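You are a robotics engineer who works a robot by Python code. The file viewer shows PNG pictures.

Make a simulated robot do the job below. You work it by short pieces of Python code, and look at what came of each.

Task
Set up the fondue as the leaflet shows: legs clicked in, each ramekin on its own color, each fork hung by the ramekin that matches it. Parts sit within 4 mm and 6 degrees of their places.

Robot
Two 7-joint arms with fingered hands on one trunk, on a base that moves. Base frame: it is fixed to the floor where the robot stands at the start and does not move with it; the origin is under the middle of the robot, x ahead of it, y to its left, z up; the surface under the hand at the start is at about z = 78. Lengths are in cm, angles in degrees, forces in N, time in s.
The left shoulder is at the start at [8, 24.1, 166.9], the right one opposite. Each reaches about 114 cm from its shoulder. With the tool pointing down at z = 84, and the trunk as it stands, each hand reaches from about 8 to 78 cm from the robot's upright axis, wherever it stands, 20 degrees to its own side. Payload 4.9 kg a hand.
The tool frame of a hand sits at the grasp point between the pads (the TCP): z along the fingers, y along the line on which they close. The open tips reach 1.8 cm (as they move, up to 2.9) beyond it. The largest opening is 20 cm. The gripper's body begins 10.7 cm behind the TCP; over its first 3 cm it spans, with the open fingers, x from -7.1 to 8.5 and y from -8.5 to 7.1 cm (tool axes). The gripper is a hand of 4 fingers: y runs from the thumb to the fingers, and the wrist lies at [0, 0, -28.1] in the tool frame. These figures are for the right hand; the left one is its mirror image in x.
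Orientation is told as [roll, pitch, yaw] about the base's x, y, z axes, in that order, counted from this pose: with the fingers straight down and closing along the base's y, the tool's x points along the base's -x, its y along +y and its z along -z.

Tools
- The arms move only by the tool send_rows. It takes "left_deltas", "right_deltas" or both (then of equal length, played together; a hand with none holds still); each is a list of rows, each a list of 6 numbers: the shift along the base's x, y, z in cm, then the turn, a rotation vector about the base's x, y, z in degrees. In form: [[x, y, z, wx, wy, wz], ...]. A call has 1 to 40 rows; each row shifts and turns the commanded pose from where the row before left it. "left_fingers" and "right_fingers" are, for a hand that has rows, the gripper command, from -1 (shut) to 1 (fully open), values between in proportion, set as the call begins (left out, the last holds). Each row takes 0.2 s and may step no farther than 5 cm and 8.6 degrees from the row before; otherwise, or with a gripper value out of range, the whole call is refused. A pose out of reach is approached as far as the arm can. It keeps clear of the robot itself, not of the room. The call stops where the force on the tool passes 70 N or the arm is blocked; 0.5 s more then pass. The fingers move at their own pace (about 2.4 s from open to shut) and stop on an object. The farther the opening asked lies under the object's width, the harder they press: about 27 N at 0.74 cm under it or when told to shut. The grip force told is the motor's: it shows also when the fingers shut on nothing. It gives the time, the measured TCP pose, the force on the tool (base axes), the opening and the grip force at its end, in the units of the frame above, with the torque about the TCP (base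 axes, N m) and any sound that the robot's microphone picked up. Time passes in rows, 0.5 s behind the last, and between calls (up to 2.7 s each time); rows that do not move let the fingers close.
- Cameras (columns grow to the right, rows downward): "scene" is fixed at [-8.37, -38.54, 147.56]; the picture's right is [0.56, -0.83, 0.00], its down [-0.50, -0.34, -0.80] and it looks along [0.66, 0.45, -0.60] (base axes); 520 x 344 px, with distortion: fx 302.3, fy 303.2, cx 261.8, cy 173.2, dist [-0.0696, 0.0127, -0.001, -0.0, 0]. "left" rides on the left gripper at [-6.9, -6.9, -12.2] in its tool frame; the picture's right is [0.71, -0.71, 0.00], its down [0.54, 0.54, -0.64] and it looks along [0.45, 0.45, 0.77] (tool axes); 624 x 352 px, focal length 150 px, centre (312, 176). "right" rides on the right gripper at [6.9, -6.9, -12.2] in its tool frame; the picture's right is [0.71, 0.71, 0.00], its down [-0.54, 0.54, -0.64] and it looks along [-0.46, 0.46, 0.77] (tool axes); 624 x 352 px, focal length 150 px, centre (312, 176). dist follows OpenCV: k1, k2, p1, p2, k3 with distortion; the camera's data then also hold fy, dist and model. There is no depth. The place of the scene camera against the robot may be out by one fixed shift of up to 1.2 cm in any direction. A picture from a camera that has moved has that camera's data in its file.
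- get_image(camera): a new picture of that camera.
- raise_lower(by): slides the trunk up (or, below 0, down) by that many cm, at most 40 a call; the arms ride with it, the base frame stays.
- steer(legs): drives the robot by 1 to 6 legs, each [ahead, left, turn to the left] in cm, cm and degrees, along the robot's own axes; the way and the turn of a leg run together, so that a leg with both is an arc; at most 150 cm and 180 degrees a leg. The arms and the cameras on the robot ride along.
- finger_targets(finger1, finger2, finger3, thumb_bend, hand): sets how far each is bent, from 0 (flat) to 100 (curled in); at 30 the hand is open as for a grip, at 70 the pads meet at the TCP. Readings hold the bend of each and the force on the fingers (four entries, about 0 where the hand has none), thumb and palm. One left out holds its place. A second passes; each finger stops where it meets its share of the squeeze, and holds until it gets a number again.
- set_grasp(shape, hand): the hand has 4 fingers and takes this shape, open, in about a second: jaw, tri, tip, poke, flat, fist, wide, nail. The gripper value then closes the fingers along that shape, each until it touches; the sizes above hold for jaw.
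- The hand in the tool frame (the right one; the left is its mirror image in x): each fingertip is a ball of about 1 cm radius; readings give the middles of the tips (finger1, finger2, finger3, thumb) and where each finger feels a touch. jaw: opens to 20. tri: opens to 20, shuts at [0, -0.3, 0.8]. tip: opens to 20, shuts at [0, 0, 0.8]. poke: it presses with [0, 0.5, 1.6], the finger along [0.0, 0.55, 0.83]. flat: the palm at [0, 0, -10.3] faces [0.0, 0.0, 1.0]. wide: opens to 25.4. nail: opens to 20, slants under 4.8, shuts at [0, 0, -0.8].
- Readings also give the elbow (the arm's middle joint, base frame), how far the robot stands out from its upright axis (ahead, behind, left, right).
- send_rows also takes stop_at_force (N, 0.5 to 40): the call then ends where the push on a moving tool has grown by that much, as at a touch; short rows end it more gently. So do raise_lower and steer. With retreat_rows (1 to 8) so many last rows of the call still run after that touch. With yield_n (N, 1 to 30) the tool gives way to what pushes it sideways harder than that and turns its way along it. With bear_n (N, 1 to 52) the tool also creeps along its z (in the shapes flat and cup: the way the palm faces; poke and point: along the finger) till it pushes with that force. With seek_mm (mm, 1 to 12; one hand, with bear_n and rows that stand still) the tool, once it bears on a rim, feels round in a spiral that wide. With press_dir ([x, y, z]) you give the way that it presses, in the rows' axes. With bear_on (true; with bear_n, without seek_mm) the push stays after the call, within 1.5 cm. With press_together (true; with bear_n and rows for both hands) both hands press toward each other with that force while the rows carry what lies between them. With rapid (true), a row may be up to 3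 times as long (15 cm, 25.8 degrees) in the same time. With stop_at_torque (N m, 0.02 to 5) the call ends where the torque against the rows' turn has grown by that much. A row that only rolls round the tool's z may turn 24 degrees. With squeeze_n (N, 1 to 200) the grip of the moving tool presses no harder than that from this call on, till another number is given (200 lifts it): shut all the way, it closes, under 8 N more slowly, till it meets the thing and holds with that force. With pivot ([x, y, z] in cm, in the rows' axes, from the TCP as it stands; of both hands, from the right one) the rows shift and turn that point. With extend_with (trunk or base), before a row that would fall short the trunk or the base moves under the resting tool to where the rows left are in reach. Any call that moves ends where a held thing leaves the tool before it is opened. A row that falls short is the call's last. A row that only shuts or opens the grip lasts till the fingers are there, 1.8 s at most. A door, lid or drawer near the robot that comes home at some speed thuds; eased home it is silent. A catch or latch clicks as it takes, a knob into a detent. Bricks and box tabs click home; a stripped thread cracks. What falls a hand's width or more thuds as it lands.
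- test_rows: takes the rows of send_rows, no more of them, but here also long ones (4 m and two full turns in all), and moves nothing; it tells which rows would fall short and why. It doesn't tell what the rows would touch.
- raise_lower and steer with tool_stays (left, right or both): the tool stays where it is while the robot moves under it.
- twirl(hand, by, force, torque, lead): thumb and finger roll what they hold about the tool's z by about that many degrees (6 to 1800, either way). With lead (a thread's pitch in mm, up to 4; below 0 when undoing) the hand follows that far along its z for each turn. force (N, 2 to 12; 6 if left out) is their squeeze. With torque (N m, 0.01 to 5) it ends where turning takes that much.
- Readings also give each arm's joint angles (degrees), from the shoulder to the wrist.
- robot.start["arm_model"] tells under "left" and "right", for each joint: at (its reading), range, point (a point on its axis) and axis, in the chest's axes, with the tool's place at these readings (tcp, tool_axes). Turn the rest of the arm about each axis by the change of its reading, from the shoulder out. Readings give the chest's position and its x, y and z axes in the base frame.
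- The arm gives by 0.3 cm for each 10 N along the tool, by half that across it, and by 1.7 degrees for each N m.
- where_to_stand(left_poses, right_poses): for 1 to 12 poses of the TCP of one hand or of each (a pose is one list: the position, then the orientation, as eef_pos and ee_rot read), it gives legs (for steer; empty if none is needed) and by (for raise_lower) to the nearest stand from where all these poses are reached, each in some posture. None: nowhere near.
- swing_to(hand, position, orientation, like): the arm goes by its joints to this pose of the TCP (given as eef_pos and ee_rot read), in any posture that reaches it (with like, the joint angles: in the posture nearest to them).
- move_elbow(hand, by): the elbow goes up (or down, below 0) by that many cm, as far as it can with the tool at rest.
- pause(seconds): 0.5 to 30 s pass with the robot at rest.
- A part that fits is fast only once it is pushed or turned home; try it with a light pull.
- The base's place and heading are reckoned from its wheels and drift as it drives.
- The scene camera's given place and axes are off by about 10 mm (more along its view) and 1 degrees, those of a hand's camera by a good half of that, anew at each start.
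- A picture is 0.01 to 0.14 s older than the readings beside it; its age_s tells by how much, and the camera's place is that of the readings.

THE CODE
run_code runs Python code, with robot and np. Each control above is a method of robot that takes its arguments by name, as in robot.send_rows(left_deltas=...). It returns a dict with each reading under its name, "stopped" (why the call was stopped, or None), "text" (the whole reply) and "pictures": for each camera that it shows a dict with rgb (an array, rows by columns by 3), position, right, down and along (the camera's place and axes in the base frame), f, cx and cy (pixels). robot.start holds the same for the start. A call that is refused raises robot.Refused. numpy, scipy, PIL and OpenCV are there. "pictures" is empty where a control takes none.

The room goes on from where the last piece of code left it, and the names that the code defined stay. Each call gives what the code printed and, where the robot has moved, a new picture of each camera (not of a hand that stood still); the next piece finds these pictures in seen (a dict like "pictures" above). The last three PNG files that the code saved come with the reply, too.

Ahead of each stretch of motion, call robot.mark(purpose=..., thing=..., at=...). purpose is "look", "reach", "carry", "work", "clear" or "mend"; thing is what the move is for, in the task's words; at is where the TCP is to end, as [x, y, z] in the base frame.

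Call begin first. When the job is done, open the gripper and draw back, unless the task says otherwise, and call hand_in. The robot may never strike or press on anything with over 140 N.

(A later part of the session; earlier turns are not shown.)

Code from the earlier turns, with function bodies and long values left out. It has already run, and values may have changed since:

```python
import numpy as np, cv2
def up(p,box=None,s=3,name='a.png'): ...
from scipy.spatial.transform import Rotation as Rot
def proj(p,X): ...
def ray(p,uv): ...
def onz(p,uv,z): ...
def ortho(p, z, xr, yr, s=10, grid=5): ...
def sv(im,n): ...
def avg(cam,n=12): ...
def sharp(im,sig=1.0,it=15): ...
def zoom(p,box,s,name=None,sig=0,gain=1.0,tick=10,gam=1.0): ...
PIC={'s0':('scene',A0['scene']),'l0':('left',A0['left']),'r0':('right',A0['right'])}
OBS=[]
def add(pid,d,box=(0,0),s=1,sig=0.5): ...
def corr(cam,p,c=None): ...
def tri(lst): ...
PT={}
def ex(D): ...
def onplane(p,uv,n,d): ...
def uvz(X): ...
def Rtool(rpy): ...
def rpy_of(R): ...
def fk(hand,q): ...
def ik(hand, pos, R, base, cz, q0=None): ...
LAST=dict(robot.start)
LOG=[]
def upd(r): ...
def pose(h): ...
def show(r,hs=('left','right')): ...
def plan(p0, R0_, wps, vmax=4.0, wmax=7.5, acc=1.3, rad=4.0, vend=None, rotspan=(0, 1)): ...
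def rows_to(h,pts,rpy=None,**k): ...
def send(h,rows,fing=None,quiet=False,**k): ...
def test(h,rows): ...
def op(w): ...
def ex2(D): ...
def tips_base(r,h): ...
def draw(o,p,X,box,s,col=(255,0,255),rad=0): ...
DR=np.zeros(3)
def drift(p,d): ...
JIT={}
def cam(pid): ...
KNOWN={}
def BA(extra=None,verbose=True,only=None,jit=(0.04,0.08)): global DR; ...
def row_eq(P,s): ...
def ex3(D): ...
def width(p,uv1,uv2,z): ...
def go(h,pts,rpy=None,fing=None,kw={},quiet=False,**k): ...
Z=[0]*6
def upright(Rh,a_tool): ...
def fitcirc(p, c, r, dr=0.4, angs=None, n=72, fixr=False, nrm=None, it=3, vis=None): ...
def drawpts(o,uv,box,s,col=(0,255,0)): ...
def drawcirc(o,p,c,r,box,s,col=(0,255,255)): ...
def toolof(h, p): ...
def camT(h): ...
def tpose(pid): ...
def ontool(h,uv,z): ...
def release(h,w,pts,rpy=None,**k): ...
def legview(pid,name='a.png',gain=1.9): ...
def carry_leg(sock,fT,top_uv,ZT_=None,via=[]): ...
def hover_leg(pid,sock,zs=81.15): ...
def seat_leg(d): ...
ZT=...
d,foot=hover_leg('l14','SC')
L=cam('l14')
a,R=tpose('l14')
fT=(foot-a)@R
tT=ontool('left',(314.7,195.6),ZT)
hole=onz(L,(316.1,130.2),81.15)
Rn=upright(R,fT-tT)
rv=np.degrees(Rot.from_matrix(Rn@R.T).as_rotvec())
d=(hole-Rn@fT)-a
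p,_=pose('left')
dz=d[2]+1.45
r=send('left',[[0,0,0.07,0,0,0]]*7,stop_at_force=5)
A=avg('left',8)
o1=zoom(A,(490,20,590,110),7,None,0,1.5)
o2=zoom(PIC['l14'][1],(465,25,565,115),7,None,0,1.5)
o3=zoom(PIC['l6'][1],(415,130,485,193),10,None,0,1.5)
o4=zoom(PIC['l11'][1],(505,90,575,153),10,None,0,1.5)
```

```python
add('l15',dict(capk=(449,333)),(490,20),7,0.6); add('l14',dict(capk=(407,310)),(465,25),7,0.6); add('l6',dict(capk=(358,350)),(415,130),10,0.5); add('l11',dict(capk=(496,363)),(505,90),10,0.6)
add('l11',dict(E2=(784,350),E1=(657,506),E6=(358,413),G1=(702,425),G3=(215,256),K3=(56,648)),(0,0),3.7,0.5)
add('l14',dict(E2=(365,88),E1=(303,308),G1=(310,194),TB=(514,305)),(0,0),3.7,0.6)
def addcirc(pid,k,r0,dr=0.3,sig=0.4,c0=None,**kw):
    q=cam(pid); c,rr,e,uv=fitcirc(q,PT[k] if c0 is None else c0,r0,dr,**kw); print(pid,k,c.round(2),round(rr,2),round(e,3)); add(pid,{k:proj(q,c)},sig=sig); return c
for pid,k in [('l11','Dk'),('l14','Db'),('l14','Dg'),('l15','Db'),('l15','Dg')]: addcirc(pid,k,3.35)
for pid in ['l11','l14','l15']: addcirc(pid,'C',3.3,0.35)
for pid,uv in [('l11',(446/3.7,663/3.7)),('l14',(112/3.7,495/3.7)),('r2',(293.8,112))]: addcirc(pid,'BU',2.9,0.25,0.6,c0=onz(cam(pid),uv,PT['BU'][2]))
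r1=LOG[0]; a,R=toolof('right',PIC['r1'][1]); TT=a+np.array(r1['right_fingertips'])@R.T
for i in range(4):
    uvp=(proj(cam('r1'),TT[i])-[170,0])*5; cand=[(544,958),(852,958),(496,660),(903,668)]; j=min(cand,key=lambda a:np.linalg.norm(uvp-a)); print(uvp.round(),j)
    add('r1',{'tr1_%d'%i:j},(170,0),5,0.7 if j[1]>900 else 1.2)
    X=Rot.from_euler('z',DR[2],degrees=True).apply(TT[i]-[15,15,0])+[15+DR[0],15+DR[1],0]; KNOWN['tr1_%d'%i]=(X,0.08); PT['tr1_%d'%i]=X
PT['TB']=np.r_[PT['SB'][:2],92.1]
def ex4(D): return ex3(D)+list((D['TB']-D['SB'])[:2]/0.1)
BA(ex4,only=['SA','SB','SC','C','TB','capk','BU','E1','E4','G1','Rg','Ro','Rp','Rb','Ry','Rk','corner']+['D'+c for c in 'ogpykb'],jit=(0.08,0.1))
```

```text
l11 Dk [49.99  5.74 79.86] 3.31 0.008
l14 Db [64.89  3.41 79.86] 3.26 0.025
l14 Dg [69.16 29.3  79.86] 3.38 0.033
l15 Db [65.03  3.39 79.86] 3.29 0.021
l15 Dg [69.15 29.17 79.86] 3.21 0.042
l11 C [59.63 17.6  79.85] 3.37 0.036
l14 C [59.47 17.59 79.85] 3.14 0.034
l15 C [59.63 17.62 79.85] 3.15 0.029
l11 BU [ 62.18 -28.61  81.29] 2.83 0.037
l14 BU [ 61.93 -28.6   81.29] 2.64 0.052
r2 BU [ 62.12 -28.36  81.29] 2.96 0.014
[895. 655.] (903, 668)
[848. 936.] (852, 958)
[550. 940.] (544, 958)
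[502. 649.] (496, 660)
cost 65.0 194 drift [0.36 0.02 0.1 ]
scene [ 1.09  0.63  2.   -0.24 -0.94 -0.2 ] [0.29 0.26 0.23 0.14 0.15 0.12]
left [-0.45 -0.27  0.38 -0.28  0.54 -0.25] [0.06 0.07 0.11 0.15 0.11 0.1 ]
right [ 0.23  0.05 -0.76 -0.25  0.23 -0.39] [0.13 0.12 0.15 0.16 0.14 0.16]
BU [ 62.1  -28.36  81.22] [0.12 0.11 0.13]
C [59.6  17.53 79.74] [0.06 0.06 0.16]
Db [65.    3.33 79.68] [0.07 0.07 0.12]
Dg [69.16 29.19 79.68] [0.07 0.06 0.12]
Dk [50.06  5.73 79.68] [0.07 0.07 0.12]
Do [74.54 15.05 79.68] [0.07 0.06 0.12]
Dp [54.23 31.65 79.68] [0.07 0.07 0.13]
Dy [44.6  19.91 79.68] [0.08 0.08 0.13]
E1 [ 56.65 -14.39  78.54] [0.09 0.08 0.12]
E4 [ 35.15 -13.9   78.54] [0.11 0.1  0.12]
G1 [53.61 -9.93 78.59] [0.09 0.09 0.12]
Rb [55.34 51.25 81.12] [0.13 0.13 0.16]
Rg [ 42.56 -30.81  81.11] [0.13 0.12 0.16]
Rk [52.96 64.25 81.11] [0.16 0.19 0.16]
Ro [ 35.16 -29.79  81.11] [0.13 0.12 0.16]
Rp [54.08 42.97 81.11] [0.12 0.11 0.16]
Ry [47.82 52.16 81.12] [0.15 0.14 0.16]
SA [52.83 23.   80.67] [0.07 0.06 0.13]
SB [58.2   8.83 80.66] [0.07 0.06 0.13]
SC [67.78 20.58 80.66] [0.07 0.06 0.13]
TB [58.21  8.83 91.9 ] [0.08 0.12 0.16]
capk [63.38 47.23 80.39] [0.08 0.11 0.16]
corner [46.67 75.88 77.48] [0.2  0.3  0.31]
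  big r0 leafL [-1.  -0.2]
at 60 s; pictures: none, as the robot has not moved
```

```python
def mvcirc(pids,c,r,dr=0.3,it=2,angs={},verbose=True):
    c=np.array(c,float)
    for k in range(it):
        l=[];rs=[]
        for pid in pids:
            q=cam(pid); cc,rr,e,uv=fitcirc(q,c,r,dr,angs=angs.get(pid)); l.append((q,proj(q,cc))); rs.append((pid,cc[:2].round(2).tolist(),round(rr,2),round(e,3)))
        c=tri(l); r=np.median([x[2] for x in rs])
    if verbose: print(c.round(2),r,rs)
    return c,r
capc,capr=mvcirc(['l0','l2','l6','l11','l14','l15'],[63.38,47.23,78.5],2.9,0.4)
mvcirc(['l0','l2','l14','l15'],PT['capk'],0.95,0.2)
plc,plr=mvcirc(['l0','l6','l11','l3','r0','l9'],[59.6,17.5,79.5],18.7,0.6)
def side(pid,c,r,zs,box,s,name,gain=1.4):
    q=cam(pid); o=zoom(q,box,s,None,0,gain)
    for z,rr in zip(zs,r if hasattr(r,'__len__') else [r]*len(zs)): drawcirc(o,q,np.r_[c[:2],z],rr,box,s)
    if name: sv(o,name)
    return o
o1=side('l15',capc,[capr,0.95,0.95],[capc[2],capc[2],PT['capk'][2]],(490,20,590,110),7,None)
o2=side('l11',PT['BU'],2.85,[77.7,PT['BU'][2]],(90,140,170,212),8.75,None)
sv(np.hstack([o1,o2]),'a.png')
```

```text
[63.41 47.21 78.46] 2.9 [('l0', [63.41, 47.24], np.float64(2.89), np.float64(0.023)), ('l2', [63.37, 47.21], np.float64(2.91), np.float64(0.039)), ('l6', [63.4, 47.16], np.float64(2.91), np.float64(0.051)), ('l11', [63.38, 47.16], np.float64(2.89), np.float64(0.047)), ('l14', [63.43, 47.19], np.float64(2.9), np.float64(0.02)), ('l15', [63.46, 47.22], np.float64(2.9), np.float64(0.03))]
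[63.44 47.2  80.3 ] 0.875 [('l0', [63.4, 47.18], np.float64(0.89), np.float64(0.015)), ('l2', [63.48, 47.2], np.float64(0.88), np.float64(0.024)), ('l14', [63.43, 47.19], np.float64(0.86), np.float64(0.029)), ('l15', [63.47, 47.24], np.float64(0.87), np.float64(0.03))]
[59.61 17.46 79.4 ] 18.905 [('l0', [59.63, 17.55], np.float64(18.84), np.float64(0.015)), ('l6', [59.59, 17.47], np.float64(18.83), np.float64(0.044)), ('l11', [59.61, 17.47], np.float64(18.87), np.float64(0.052)), ('l3', [59.61, 17.34], np.float64(18.99), np.float64(0.007)), ('r0', [59.66, 17.45], np.float64(19.03), np.float64(0.045)), ('l9', [59.54, 17.48], np.float64(18.94), np.float64(0.011))]
at 60 s; pictures: a.png
```

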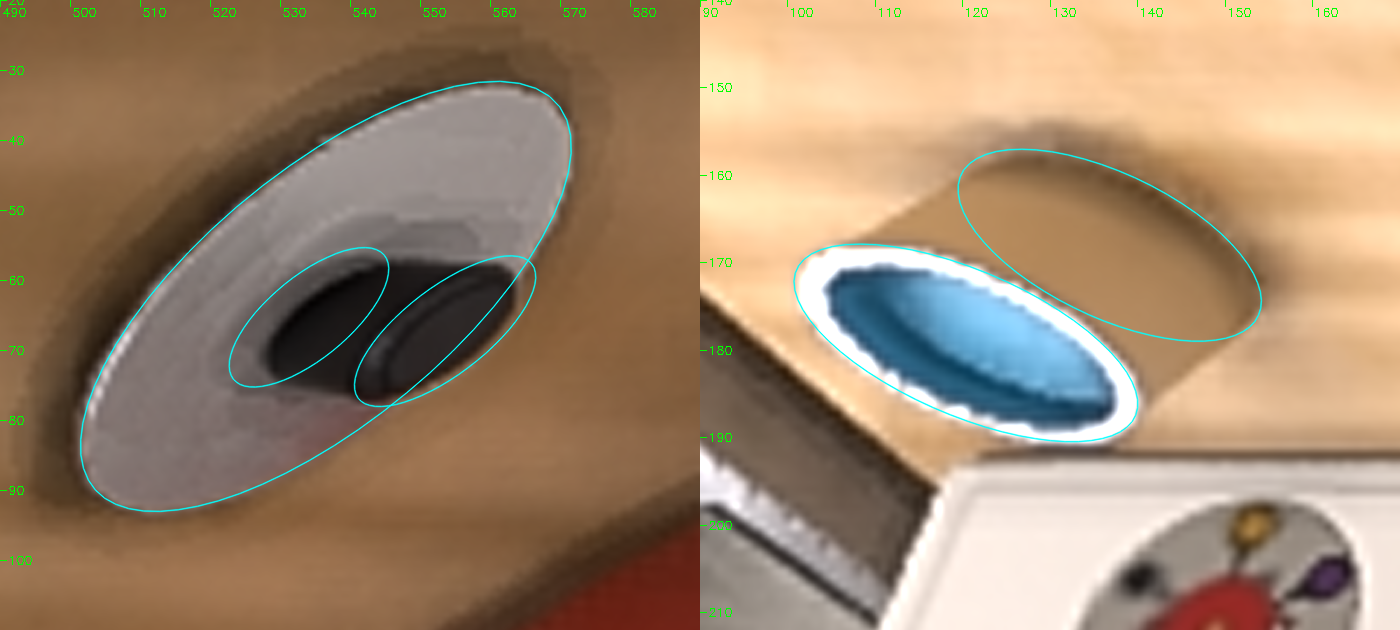

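```python
def send2(rl,rr,fl=None,fr=None,quiet=False,**k):
    n=max(len(rl),len(rr)); assert n<=40,n
    pad=lambda r:np.r_[np.asarray(r,float),np.zeros((n-len(r),6))].round(4).tolist()
    a=dict(left_deltas=pad(rl),right_deltas=pad(rr))
    if fl is not None: a['left_fingers']=float(fl)
    if fr is not None: a['right_fingers']=float(fr)
    r=upd(robot.send_rows(**a,**k))
    if not quiet: show(r)
    return r
p,R=pose('left')
robot.mark(purpose='clear',thing='leg',at=(p+[0,0,7]).tolist())
r=send('left',[Z],op(3.8),quiet=True)
YL,YR=-114.3,-24.3
rl=rows_to('left',[p+[0,0,8],[63.4,42,96],[63.42,47.2,89]],[0,0,YL],rad=[3.5,5],rotspan=(0.2,0.95),acc=1.1)
tg=np.r_[PT['BU'][:2],87]
rr=rows_to('right',[tg],[0,0,YR],vmax=2.5,acc=0.8)
robot.mark(purpose='reach',thing='burner (right hand), burner cap (left hand)',at=tg.tolist())
r=send2(rl,rr,fr=op(8.2))
PIC['l16']=('left',avg('left',6)); PIC['r16']=('right',avg('right',8))
q=cam('r16'); box=(240,70,400,210); o=zoom(q,box,7,None,0.7,1.2); draw(o,q,tips_base(LAST,'right'),box,7,rad=1)
c,rr_,e,uv=fitcirc(q,PT['BU'],2.85,0.4); drawpts(o,uv,box,7); print(c,rr_,e,PT['BU']); sv(o,'a.png')
q=cam('l16'); box=(240,70,400,210); o=zoom(q,box,7,None,0,1.4)
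c,rr_,e,uv=fitcirc(q,capc,2.9,0.4); drawpts(o,uv,box,7); print(c,rr_,e,capc); sv(o,'b.png')
```

```text
t 64.8 stopped: None
left [63.33, 47.51, 89.16] [0.3, 0.0, -114.4] F [-0.8, 0.5, -0.1] T [0.03, -0.01, -0.04] w 3.9 g 0.1
   bend [63.0, 62.0, 62.0, 62.0] ff [0.0, 0.0, 0.0, 0.0, 0.0, 0.1] tips [[-2.87, -0.05, 0.8], [0.04, 2.91, 0.88], [2.89, 0.01, 0.76], [0.02, -3.0, 0.72]] q [21.7, -9.6, 1.7, 98.7, 0.6, -88.7, -39.3] el [23.1, 37.03, 122.14]
right [62.01, -28.4, 87.13] [-0.1, 0.1, -24.4] F [0.2, -0.6, -0.3] T [0.01, 0.0, 0.02] w 8.19 g 0.1
   bend [54.0, 54.0, 54.0, 54.0] ff [0.1, 0.0, 0.0, 0.0, 0.0, 0.2] tips [[5.06, -0.04, 0.81], [0.03, 4.95, 0.83], [-5.09, -0.05, 0.75], [0.01, -5.01, 0.78]] q [49.6, 1.8, -36.1, 84.6, 1.0, -85.9, -87.8] el [23.87, -13.03, 122.04]
  > left joints allow a turn about the tool's z of: [140.0, -220.0]
  > right joints allow a turn about the tool's z of: [260.0, -80.0]
[ 62.00441486 -28.40557767  81.22476249] 2.5914902670774596 0.046283461976192264 [ 62.09667696 -28.36063737  81.22476249]
[63.27029662 47.36485256 78.45758548] 2.8722023403573784 0.0208113368151972 [63.41344695 47.20535062 78.45758548]
at 65 s; pictures: scene, right, left, a.png, b.png
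```

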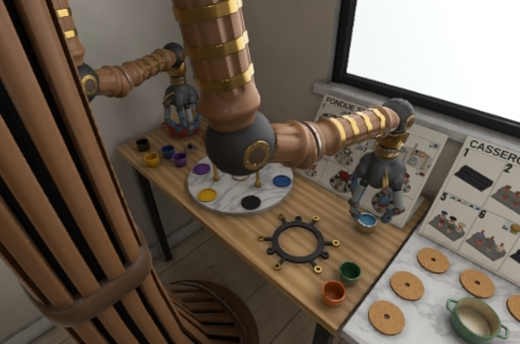

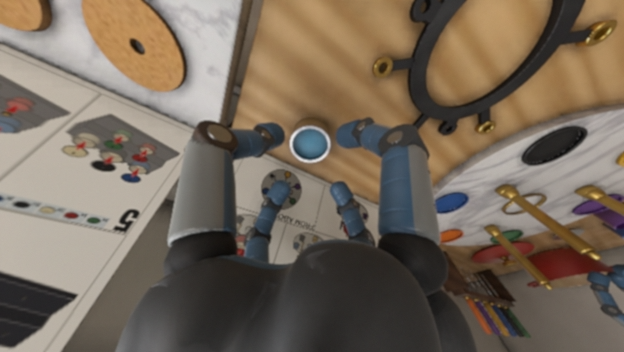

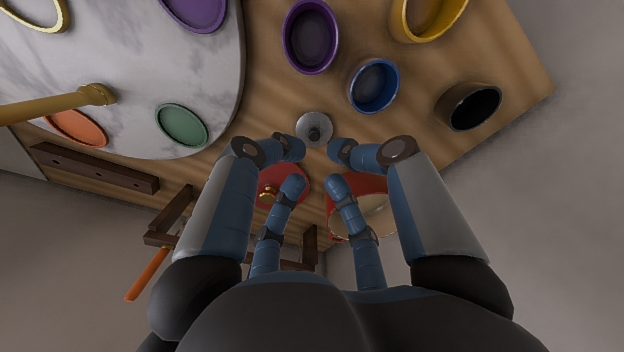

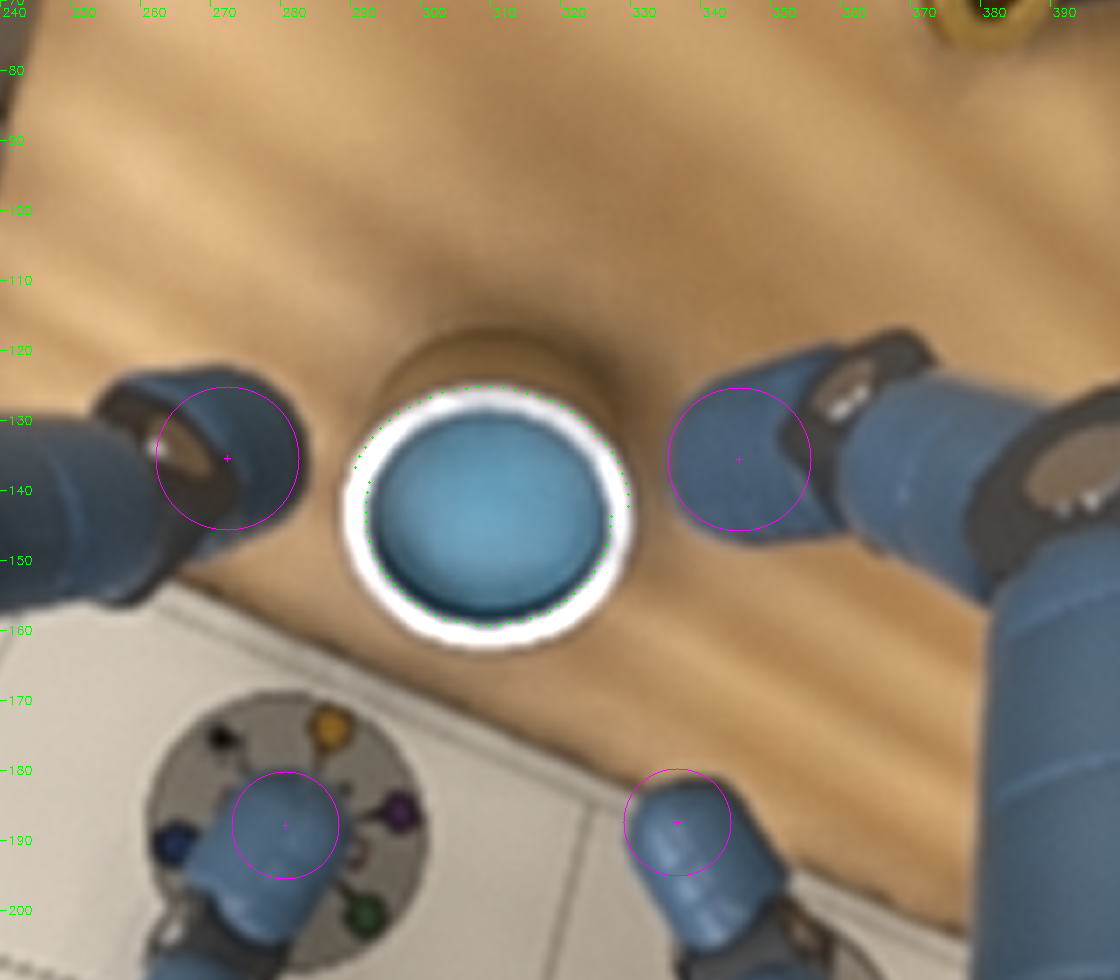

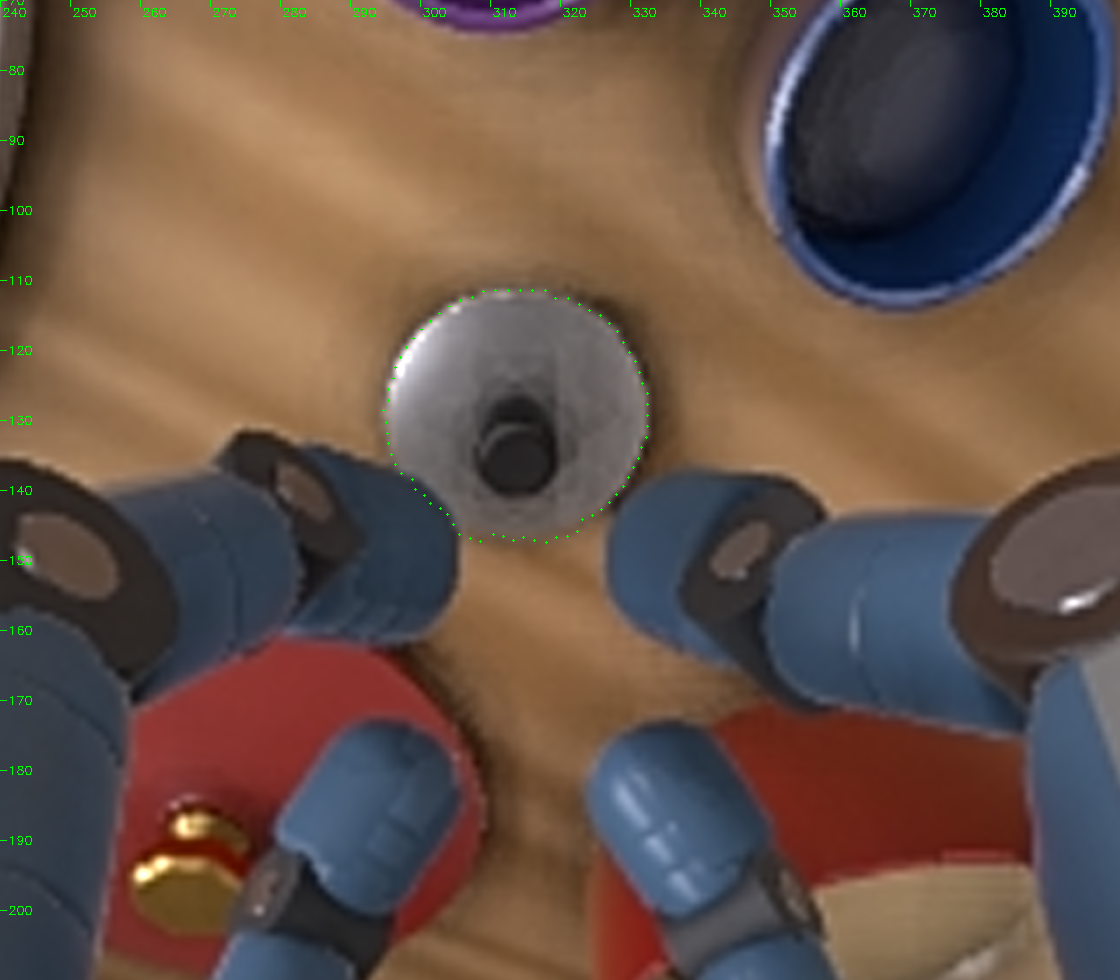

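```python
q=cam('r16'); c,rr_,e,uv=fitcirc(q,PT['BU'],2.38,0.2); print(c,rr_,e); add('r16',{'BU':proj(q,c)},sig=0.4)
tg=np.r_[(c[:2]+PT['BU'][:2])/2,80.7]
robot.mark(purpose='reach',thing='burner',at=tg.tolist())
r=go('right',[tg],[0,0,YR],vmax=2.2,acc=0.8,quiet=True)
r=send('right',[Z],-1,squeeze_n=14)
PIC['r17']=('right',avg('right',8)); q=cam('r17'); a,R=tpose('r17')
box=(240,100,400,230); o=zoom(q,box,7,None,0.7,1.2)
c,rr_,e,uv=fitcirc(q,PT['BU'],2.38,0.3); drawpts(o,uv,box,7); print(c,rr_,e,'tool',(c-a)@R); sv(o,'a.png')
```

```text
[ 62.23370066 -28.32939583  81.22476249] 2.4017431939547262 0.008226438638778255
t 68.0 stopped: None
right [62.25, -28.36, 80.67] [-0.1, 0.1, -24.3] F [0.5, -0.6, -0.9] T [0.0, -0.02, -0.01] w 5.36 g 13.0
   bend [58.0, 60.0, 60.0, 58.0] ff [1.8, 0.9, 1.4, 0.0, 0.4, 0.0] tips [[3.86, 0.03, 0.93], [-0.03, 3.5, 0.83], [-3.43, -0.02, 0.89], [-0.02, -3.9, 0.83]] q [47.3, 4.8, -36.4, 72.6, 2.9, -76.4, -85.9] el [25.29, -14.54, 122.44]
  > left_mean force: [-0.03, -0.13, 0.14]
  > right_mean force: [-0.01, -0.04, -0.09]
  > right_touch: [[3.08, -0.07, 0.97], [0.1, 2.58, 0.78], [-2.49, -0.17, 0.84], [0.03, -2.93, 0.81]]
  > right joints allow a turn about the tool's z of: [260.0, -90.0]
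[ 62.0768065  -28.38092738  81.22476249] 2.4101896974881223 0.008392163850200918 tool [ 0.25618333 -0.11830962 -0.56641356]
at 68 s; pictures: scene, right, a.png
```

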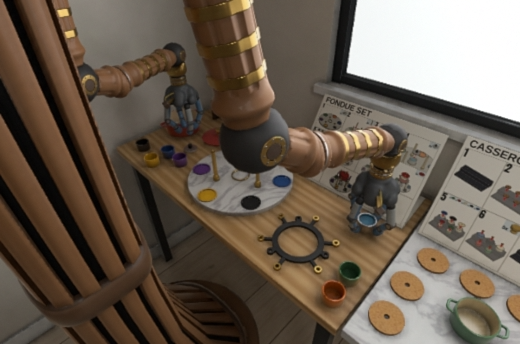

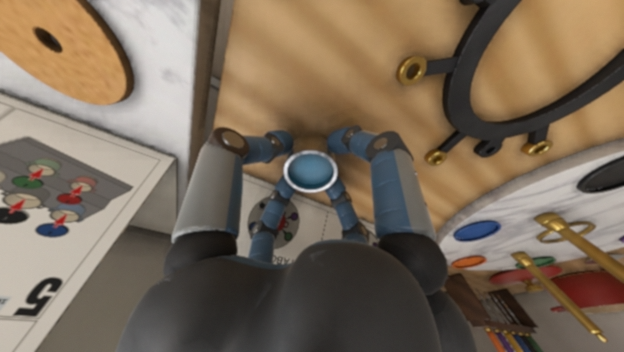

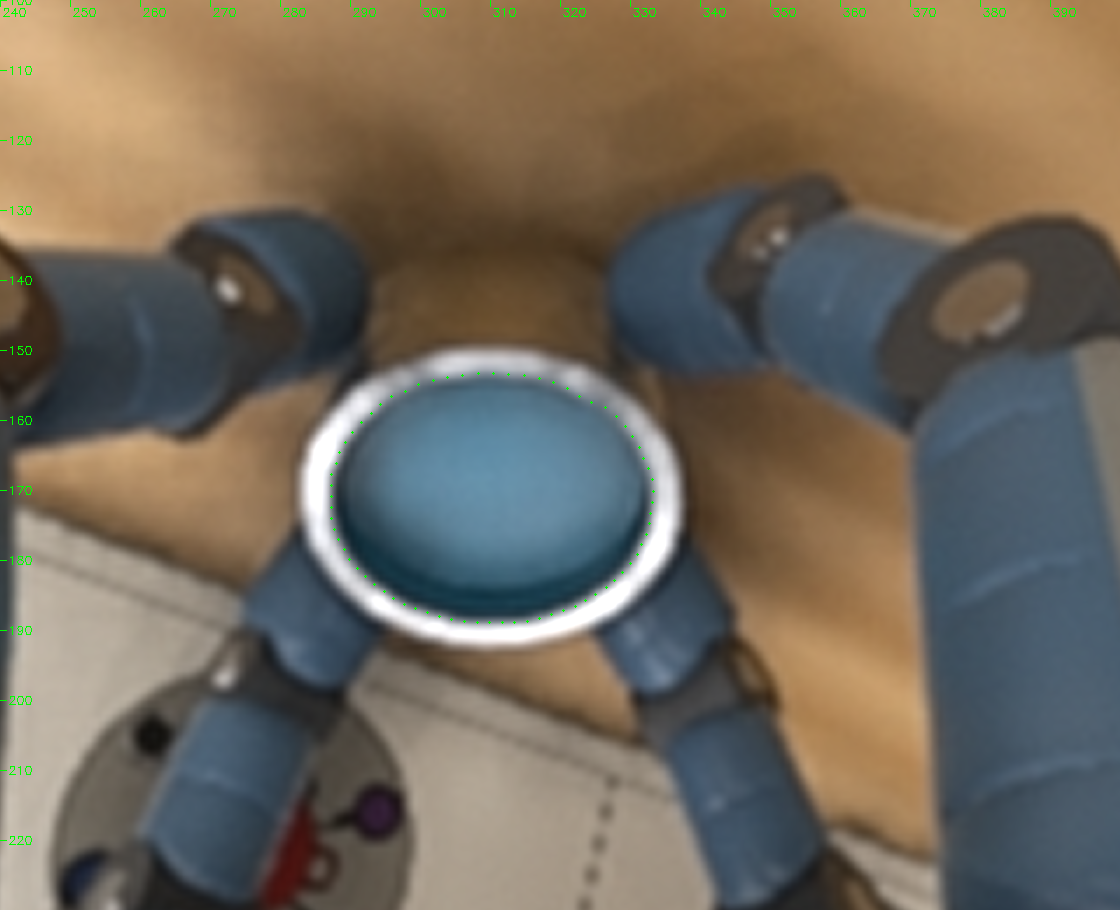

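```python
def legclear(h,ctr,yaw,rk=7.4):
    # least side gap between the fingers and the three legs
    g=[]
    for k in range(4):
        an=np.radians(yaw+90*k); e=np.array([np.cos(an),np.sin(an)])
        for s in('SA','SB','SC'):
            d=PT[s][:2]-ctr[:2]; al=d@e; lat=abs(e[0]*d[1]-e[1]*d[0])
            g.append(np.hypot(max(0,al-rk-1.15,3-al),max(0,lat-1.15))-0.68)
    return min(g)
CC=np.array([59.6,17.52]); bT=np.array([0.23,-0.16,0])
for y in np.arange(-28,-20,1.0):
    print(y,round(legclear('right',CC-(Rtool([0,0,y])@bT)[:2],y),2),end=' | ')
ys=np.arange(-28,-20,0.25); yb=ys[np.argmax([legclear('right',CC-(Rtool([0,0,y])@bT)[:2],y) for y in ys])]
tg=np.r_[CC,89.5]-Rtool([0,0,yb])@bT; p,R=pose('right')
rows=rows_to('right',[p+[0,0,4],[61,-8,98.5],tg+[0,0,9],tg],[0,0,yb],rad=[3,8,3.5],vmax=3.6,acc=0.9); test('right',rows)
robot.mark(purpose='carry',thing='burner',at=(tg-[0,0,7.1]).tolist())
r=send('right',rows)
PIC['r18']=('right',avg('right',8)); q=cam('r18'); a,R=tpose('r18')
box=(180,20,440,220); o=zoom(q,box,5.5,None,0.7,1.2)
c,rr_,e,uv=fitcirc(q,a+R@[0.25,-0.12,-0.57],2.4,0.3); drawpts(o,uv,box,5.5); print(c,rr_,e,'tool',(c-a)@R)
drawcirc(o,q,np.r_[CC,79.74],3.3,box,5.5); sv(o,'a.png')
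```

```text
-28.0 -0.26 | -27.0 -0.14 | -26.0 -0.01 | -25.0 0.13 | -24.0 0.21 | -23.0 0.07 | -22.0 -0.07 | -21.0 -0.19 | 21 every row is in reach
right fingertips at the last pose, as now bent (base frame): [[56.3, 19.3, 88.5], [61.3, 20.9, 88.7], [63.0, 16.3, 88.6], [58.3, 14.1, 88.6]]
t 73.1 stopped: None
right [59.98, 17.59, 89.42] [-0.1, -0.3, -24.3] F [-0.4, -0.6, -1.7] T [0.01, -0.03, 0.02] w 5.38 g 14.6
   bend [59.0, 61.0, 61.0, 59.0] ff [13.8, 10.7, 12.3, 0.1, 10.2, 0.0] tips [[3.67, 0.01, 0.82], [0.06, 3.33, 0.79], [-3.23, -0.06, 0.76], [0.04, -3.63, 0.68]] q [18.7, 11.5, -73.4, 84.5, 10.7, -87.6, -20.3] el [29.99, -10.8, 123.25]
  > right_touch: [[3.19, -0.03, 0.82], [0.14, 2.55, 0.73], [-2.51, -0.12, 0.85], [0.1, -2.94, 0.71]]
  > right joints allow a turn about the tool's z of: [200.0, -210.0]
[59.96479295 17.85254668 90.14708072] 2.4684245554943782 0.016683493115421832 tool [ 0.17759598  0.01036913 -0.56952326]
at 73 s; pictures: scene, right, a.png
```

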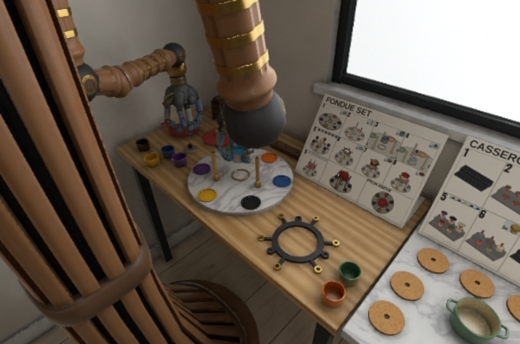

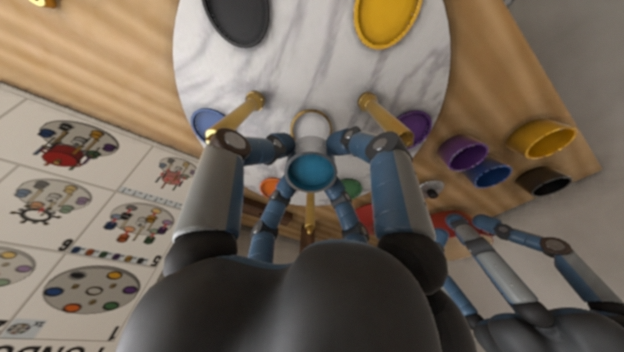

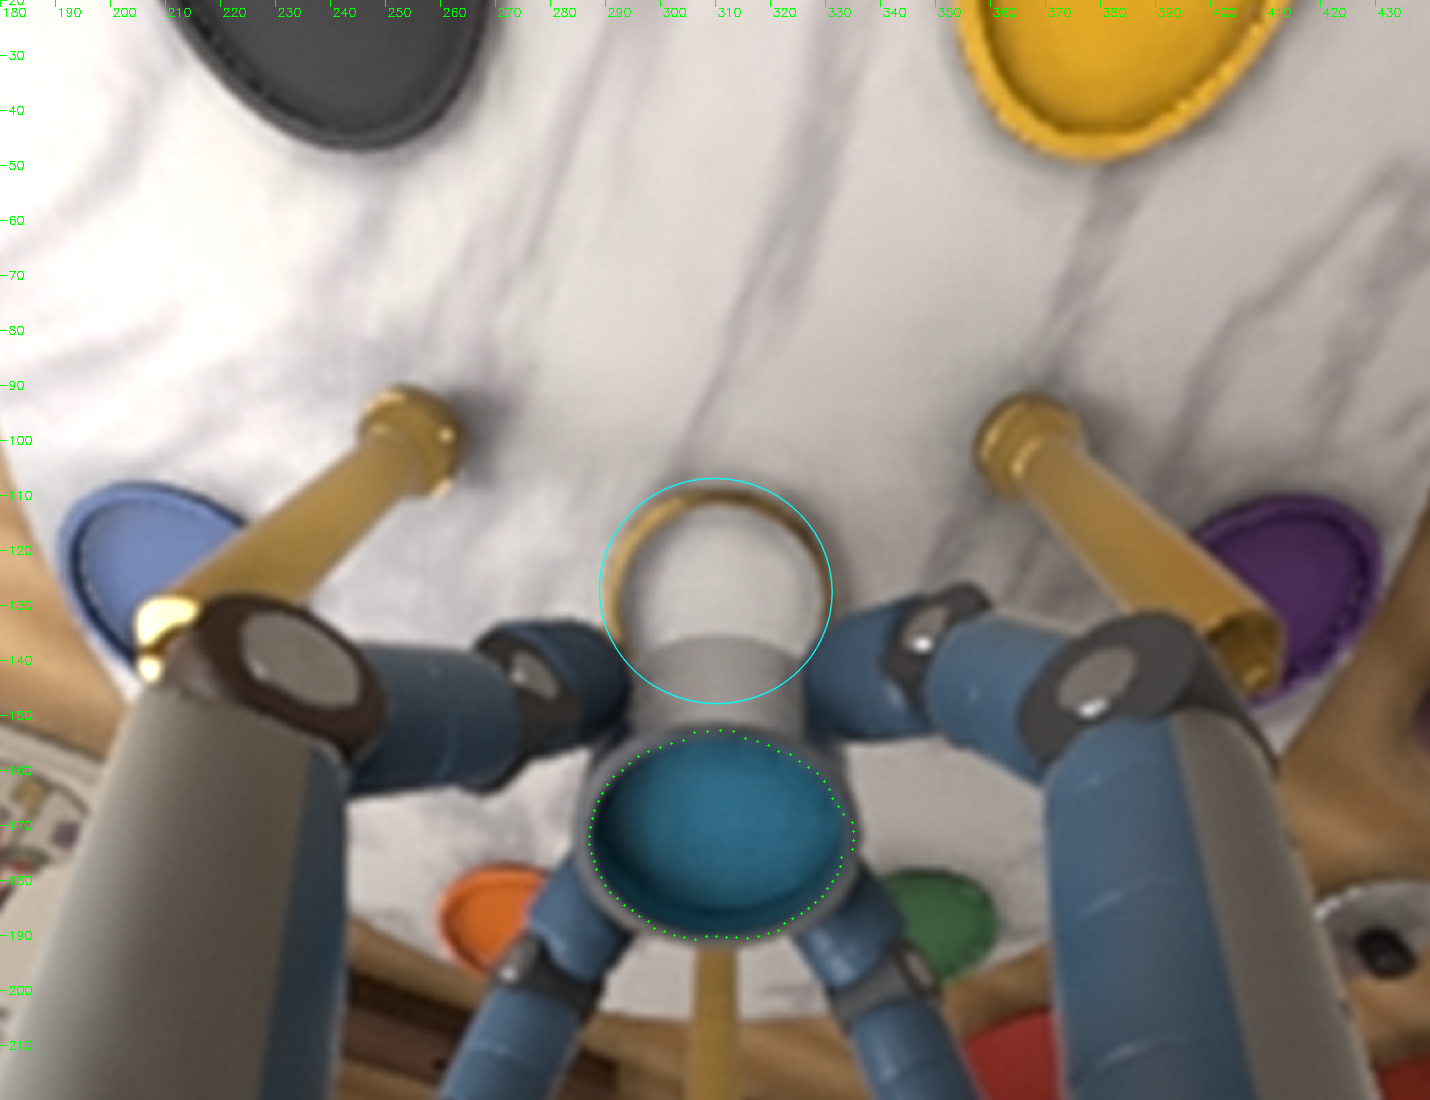

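```python
q=cam('r18'); o=zoom(q,box,5.5,None,0.7,1.2)
for k,angs in [('Dk',None),('Dy',None),('Db',np.arange(180,390,5)),('Dp',np.arange(60,250,5))]:
    c,rr_,e,uv=fitcirc(q,PT[k],3.33,0.35,angs=angs,fixr=True); drawpts(o,uv,box,5.5); print(k,(c-PT[k]).round(2),e); add('r18',{k:proj(q,c)},sig=0.6)
c,rr_,e,uv=fitcirc(q,np.r_[CC+[0.25,0.15],79.6],3.3,0.17,angs=np.arange(100,305,4)); drawpts(o,uv,box,5.5); print('C',c.round(2),rr_,e)
c,rr_,e,uv=fitcirc(q,np.r_[CC+[0.25,0.15],79.75],2.9,0.17,angs=np.arange(100,305,4)); drawpts(o,uv,box,5.5,(255,0,0)); print('Cin',c.round(2),rr_,e); add('r18',{'C':proj(q,c)},sig=0.5)
add('r18',dict(TB=(150,672),TA=(1259,678),capk=(1392,957)),(180,20),5.5,0.7); PT['TA']=np.r_[PT['SA'][:2],91.9]
add('l11',dict(TA=(509,95)),sig=1.5)
sv(o,'a.png')
def ex4(D): return ex3(D)+list((D['TB']-D['SB'])[:2]/0.1)+list((D['TA']-D['SA'])[:2]/0.1)+[(D['TA']-D['TB'])[2]/0.05]
BA(ex4,only=['SA','SB','SC','C','TB','TA','BU'],jit=(0.08,0.1))
a,R=tpose('r18'); q=cam('r18'); print(a,rpy_of(R),JIT['r18'])
c,rr_,e,uv=fitcirc(q,a+R@[0.2,-0.1,-0.57],2.42,0.15); print('burner',c.round(2),((c-a)@R).round(2),rr_)
print('tips centre',a+R@[0.22,-0.15,0.8])
for k in('TA','TB'): print(k,((PT[k]-a)@R).round(2))
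```

```text
Dk [0.09 0.19 0.  ] 0.008204137867068972
Dy [-0.2  -0.01  0.  ] 0.07581644204493232
Db [0.11 0.35 0.  ] 0.04210381299803645
Dp [0.12 0.29 0.  ] 0.04904357070932752
C [59.62 17.45 79.6 ] 3.098506026041161 0.0488181892854338
Cin [59.85 17.73 79.75] 2.962460849686676 0.015644449093725976
cost 83.2 204 drift [0.36 0.06 0.12]
scene [ 1.15  0.63  2.   -0.23 -0.97 -0.21] [0.27 0.26 0.19 0.13 0.14 0.11]
left [-0.45 -0.24  0.37 -0.25  0.58 -0.26] [0.06 0.07 0.11 0.14 0.1  0.09]
right [ 0.22 -0.07 -0.8  -0.38  0.19 -0.38] [0.09 0.09 0.12 0.13 0.11 0.14]
BU [ 62.13 -28.37  81.23] [0.1  0.09 0.13]
C [59.61 17.54 79.85] [0.06 0.05 0.15]
SA [52.81 23.01 80.71] [0.06 0.06 0.13]
SB [58.21  8.84 80.7 ] [0.06 0.06 0.13]
SC [67.78 20.6  80.7 ] [0.07 0.05 0.13]
TA [52.83 23.03 92.  ] [0.07 0.09 0.13]
TB [58.25  8.83 91.99] [0.07 0.08 0.12]
  big r0 leafL [-1.  -0.2]
  big r18 Dy [0.1 2.6]
  big r18 Db [-1.4 -0.2]
[60.11942413 17.69407412 89.53951181] [  0.04633531  -0.28146743 -24.26193744] [-0.04509981 -0.05214419  0.00871688 -0.00696497 -0.08257795  0.02178303]
burner [59.86 17.71 90.11] [ 0.24 -0.09 -0.57] 2.465023442553859
tips centre [59.86107071 17.64669624 88.73831967]
TA [ 8.83  1.87 -2.5 ]
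TB [-1.95 -8.85 -2.45]
at 73 s; pictures: a.png
```

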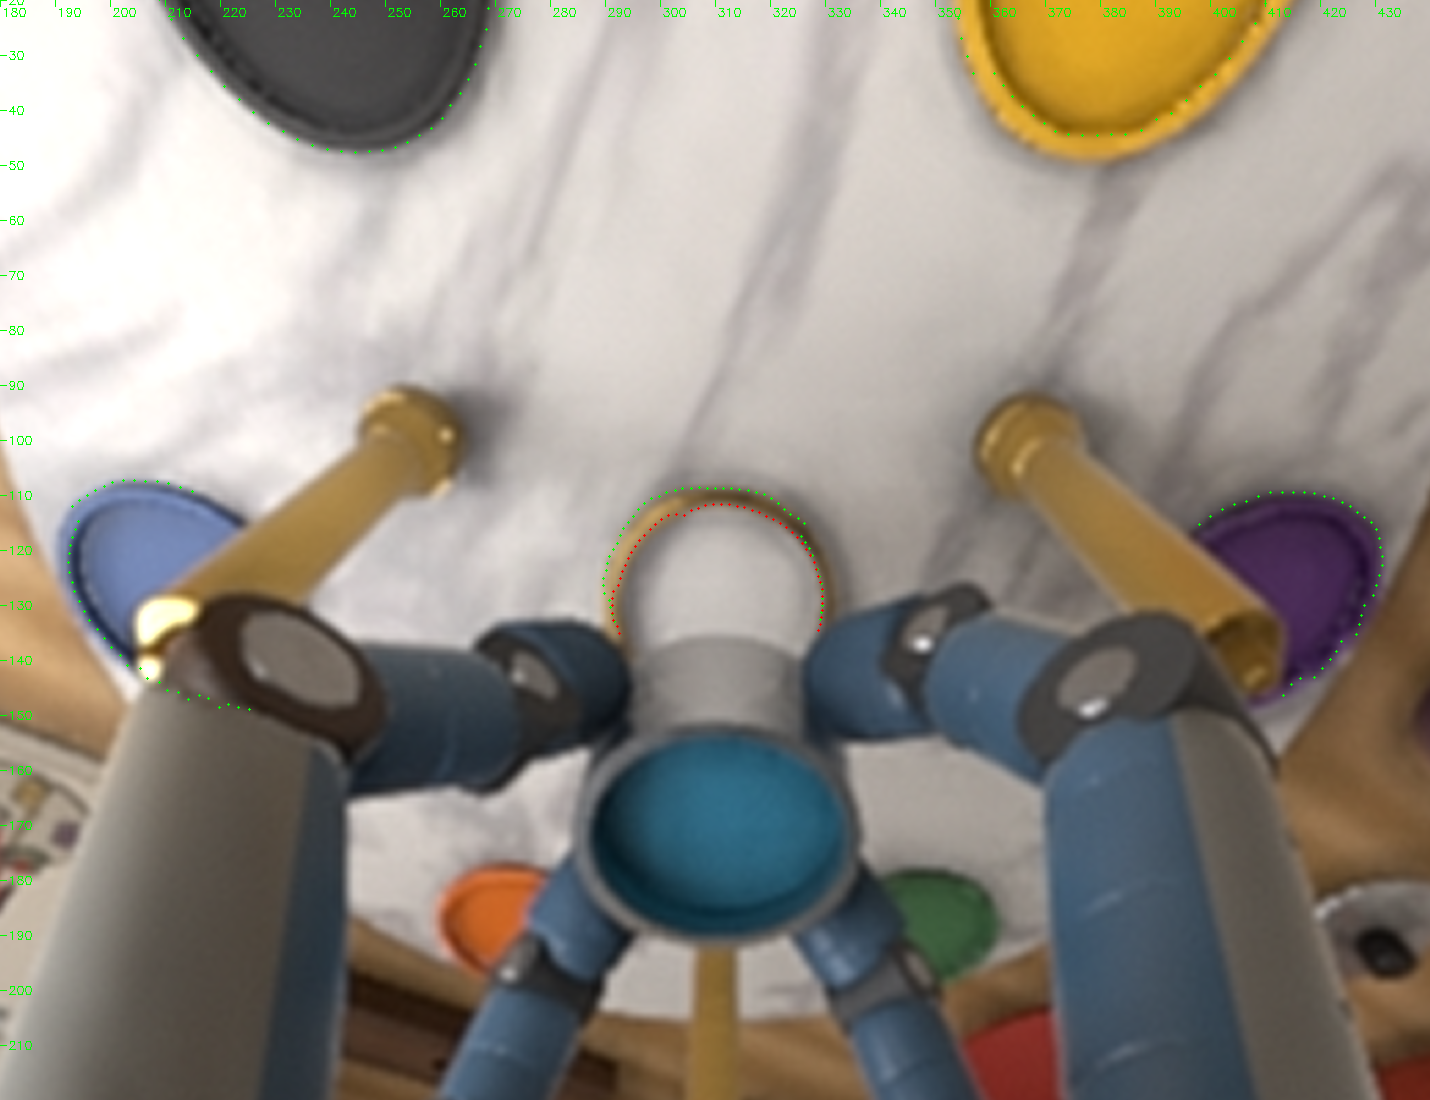

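```python
OBS[:]=[o for o in OBS if not(o[0]=='r18' and o[1] in('Dy','Db'))]
def lower(h,d,force=4,over=0.5,fast_until=1.2,step=0.3):
    # shift sideways in the first rows, go down briskly, then creep with a force stop
    d=np.array(d,float); p,R=pose(h); df=d[2]+fast_until
    if df<-0.3:
        n=max(2,int(np.ceil(-df/1.3))+1); w=np.sin(np.pi*(np.arange(n)+.5)/n); w/=w.sum(); wx=np.zeros(n); wx[:2]=.5
        r=send(h,np.c_[wx*d[0],wx*d[1],w*df,np.zeros((n,3))],quiet=True); print(' at',r[h+'_eef_pos'],r[h+'_contact_force'],r['stopped'])
        rest=fast_until+over; pre=[]
    else: rest=-d[2]+over; pre=[[d[0],d[1],0,0,0,0]]
    n=int(np.ceil(rest/step))
    return send(h,pre+[[0,0,-rest/n,0,0,0]]*n,stop_at_force=force)
p,R=pose('right'); dz=82.3-p[2]
n=16; wx=np.zeros(n); wx[:2]=.5; wz=np.r_[[0.5]*12,[0.4,0.4,0.4,0.4]]; wz*=(dz-0.5)/wz.sum()
r=send('right',np.c_[wx*-0.2,wx*-0.1,wz,np.zeros((n,3))],stop_at_force=4)
PIC['r19']=('right',avg('right',8)); zoom(cam('r19'),(240,100,380,210),9,'a.png',0.7,1.3)
PIC['s19']=('scene',avg('scene',8)); zoom(cam('s19'),(195,110,295,205),10,'b.png',0.7,1.5)
```

```text
t 77.0 stopped: stopped in row 16 (right hand): the force on the tool changed by as much as was asked; the commanded pose now lies on the row's line, as far along as the tool got
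right [59.74, 17.5, 82.35] [0.0, -0.2, -24.3] F [0.3, 0.5, -0.1] T [0.04, 0.02, -0.03] w 5.35 g 14.0
   bend [59.0, 61.0, 61.0, 59.0] ff [15.3, 11.6, 11.7, 0.0, 10.3, 0.1] tips [[3.67, 0.01, 0.82], [0.07, 3.34, 0.82], [-3.21, 0.11, 0.76], [0.04, -3.63, 0.68]] q [12.8, 13.6, -71.7, 72.5, 13.0, -76.9, -18.7] el [31.68, -10.78, 123.57]
  > right_touch: [[3.13, 0.03, 0.82], [0.15, 2.71, 0.81], [-2.5, 0.0, 0.83], [0.19, -2.92, 0.75]]
  > right joints allow a turn about the tool's z of: [200.0, -200.0]
  > stopped in row 16 (right hand): the force on the tool changed by as much as was asked; the commanded pose now lies on the row's line, as far along as the tool got
at 77 s; pictures: scene, right, a.png, b.png
```

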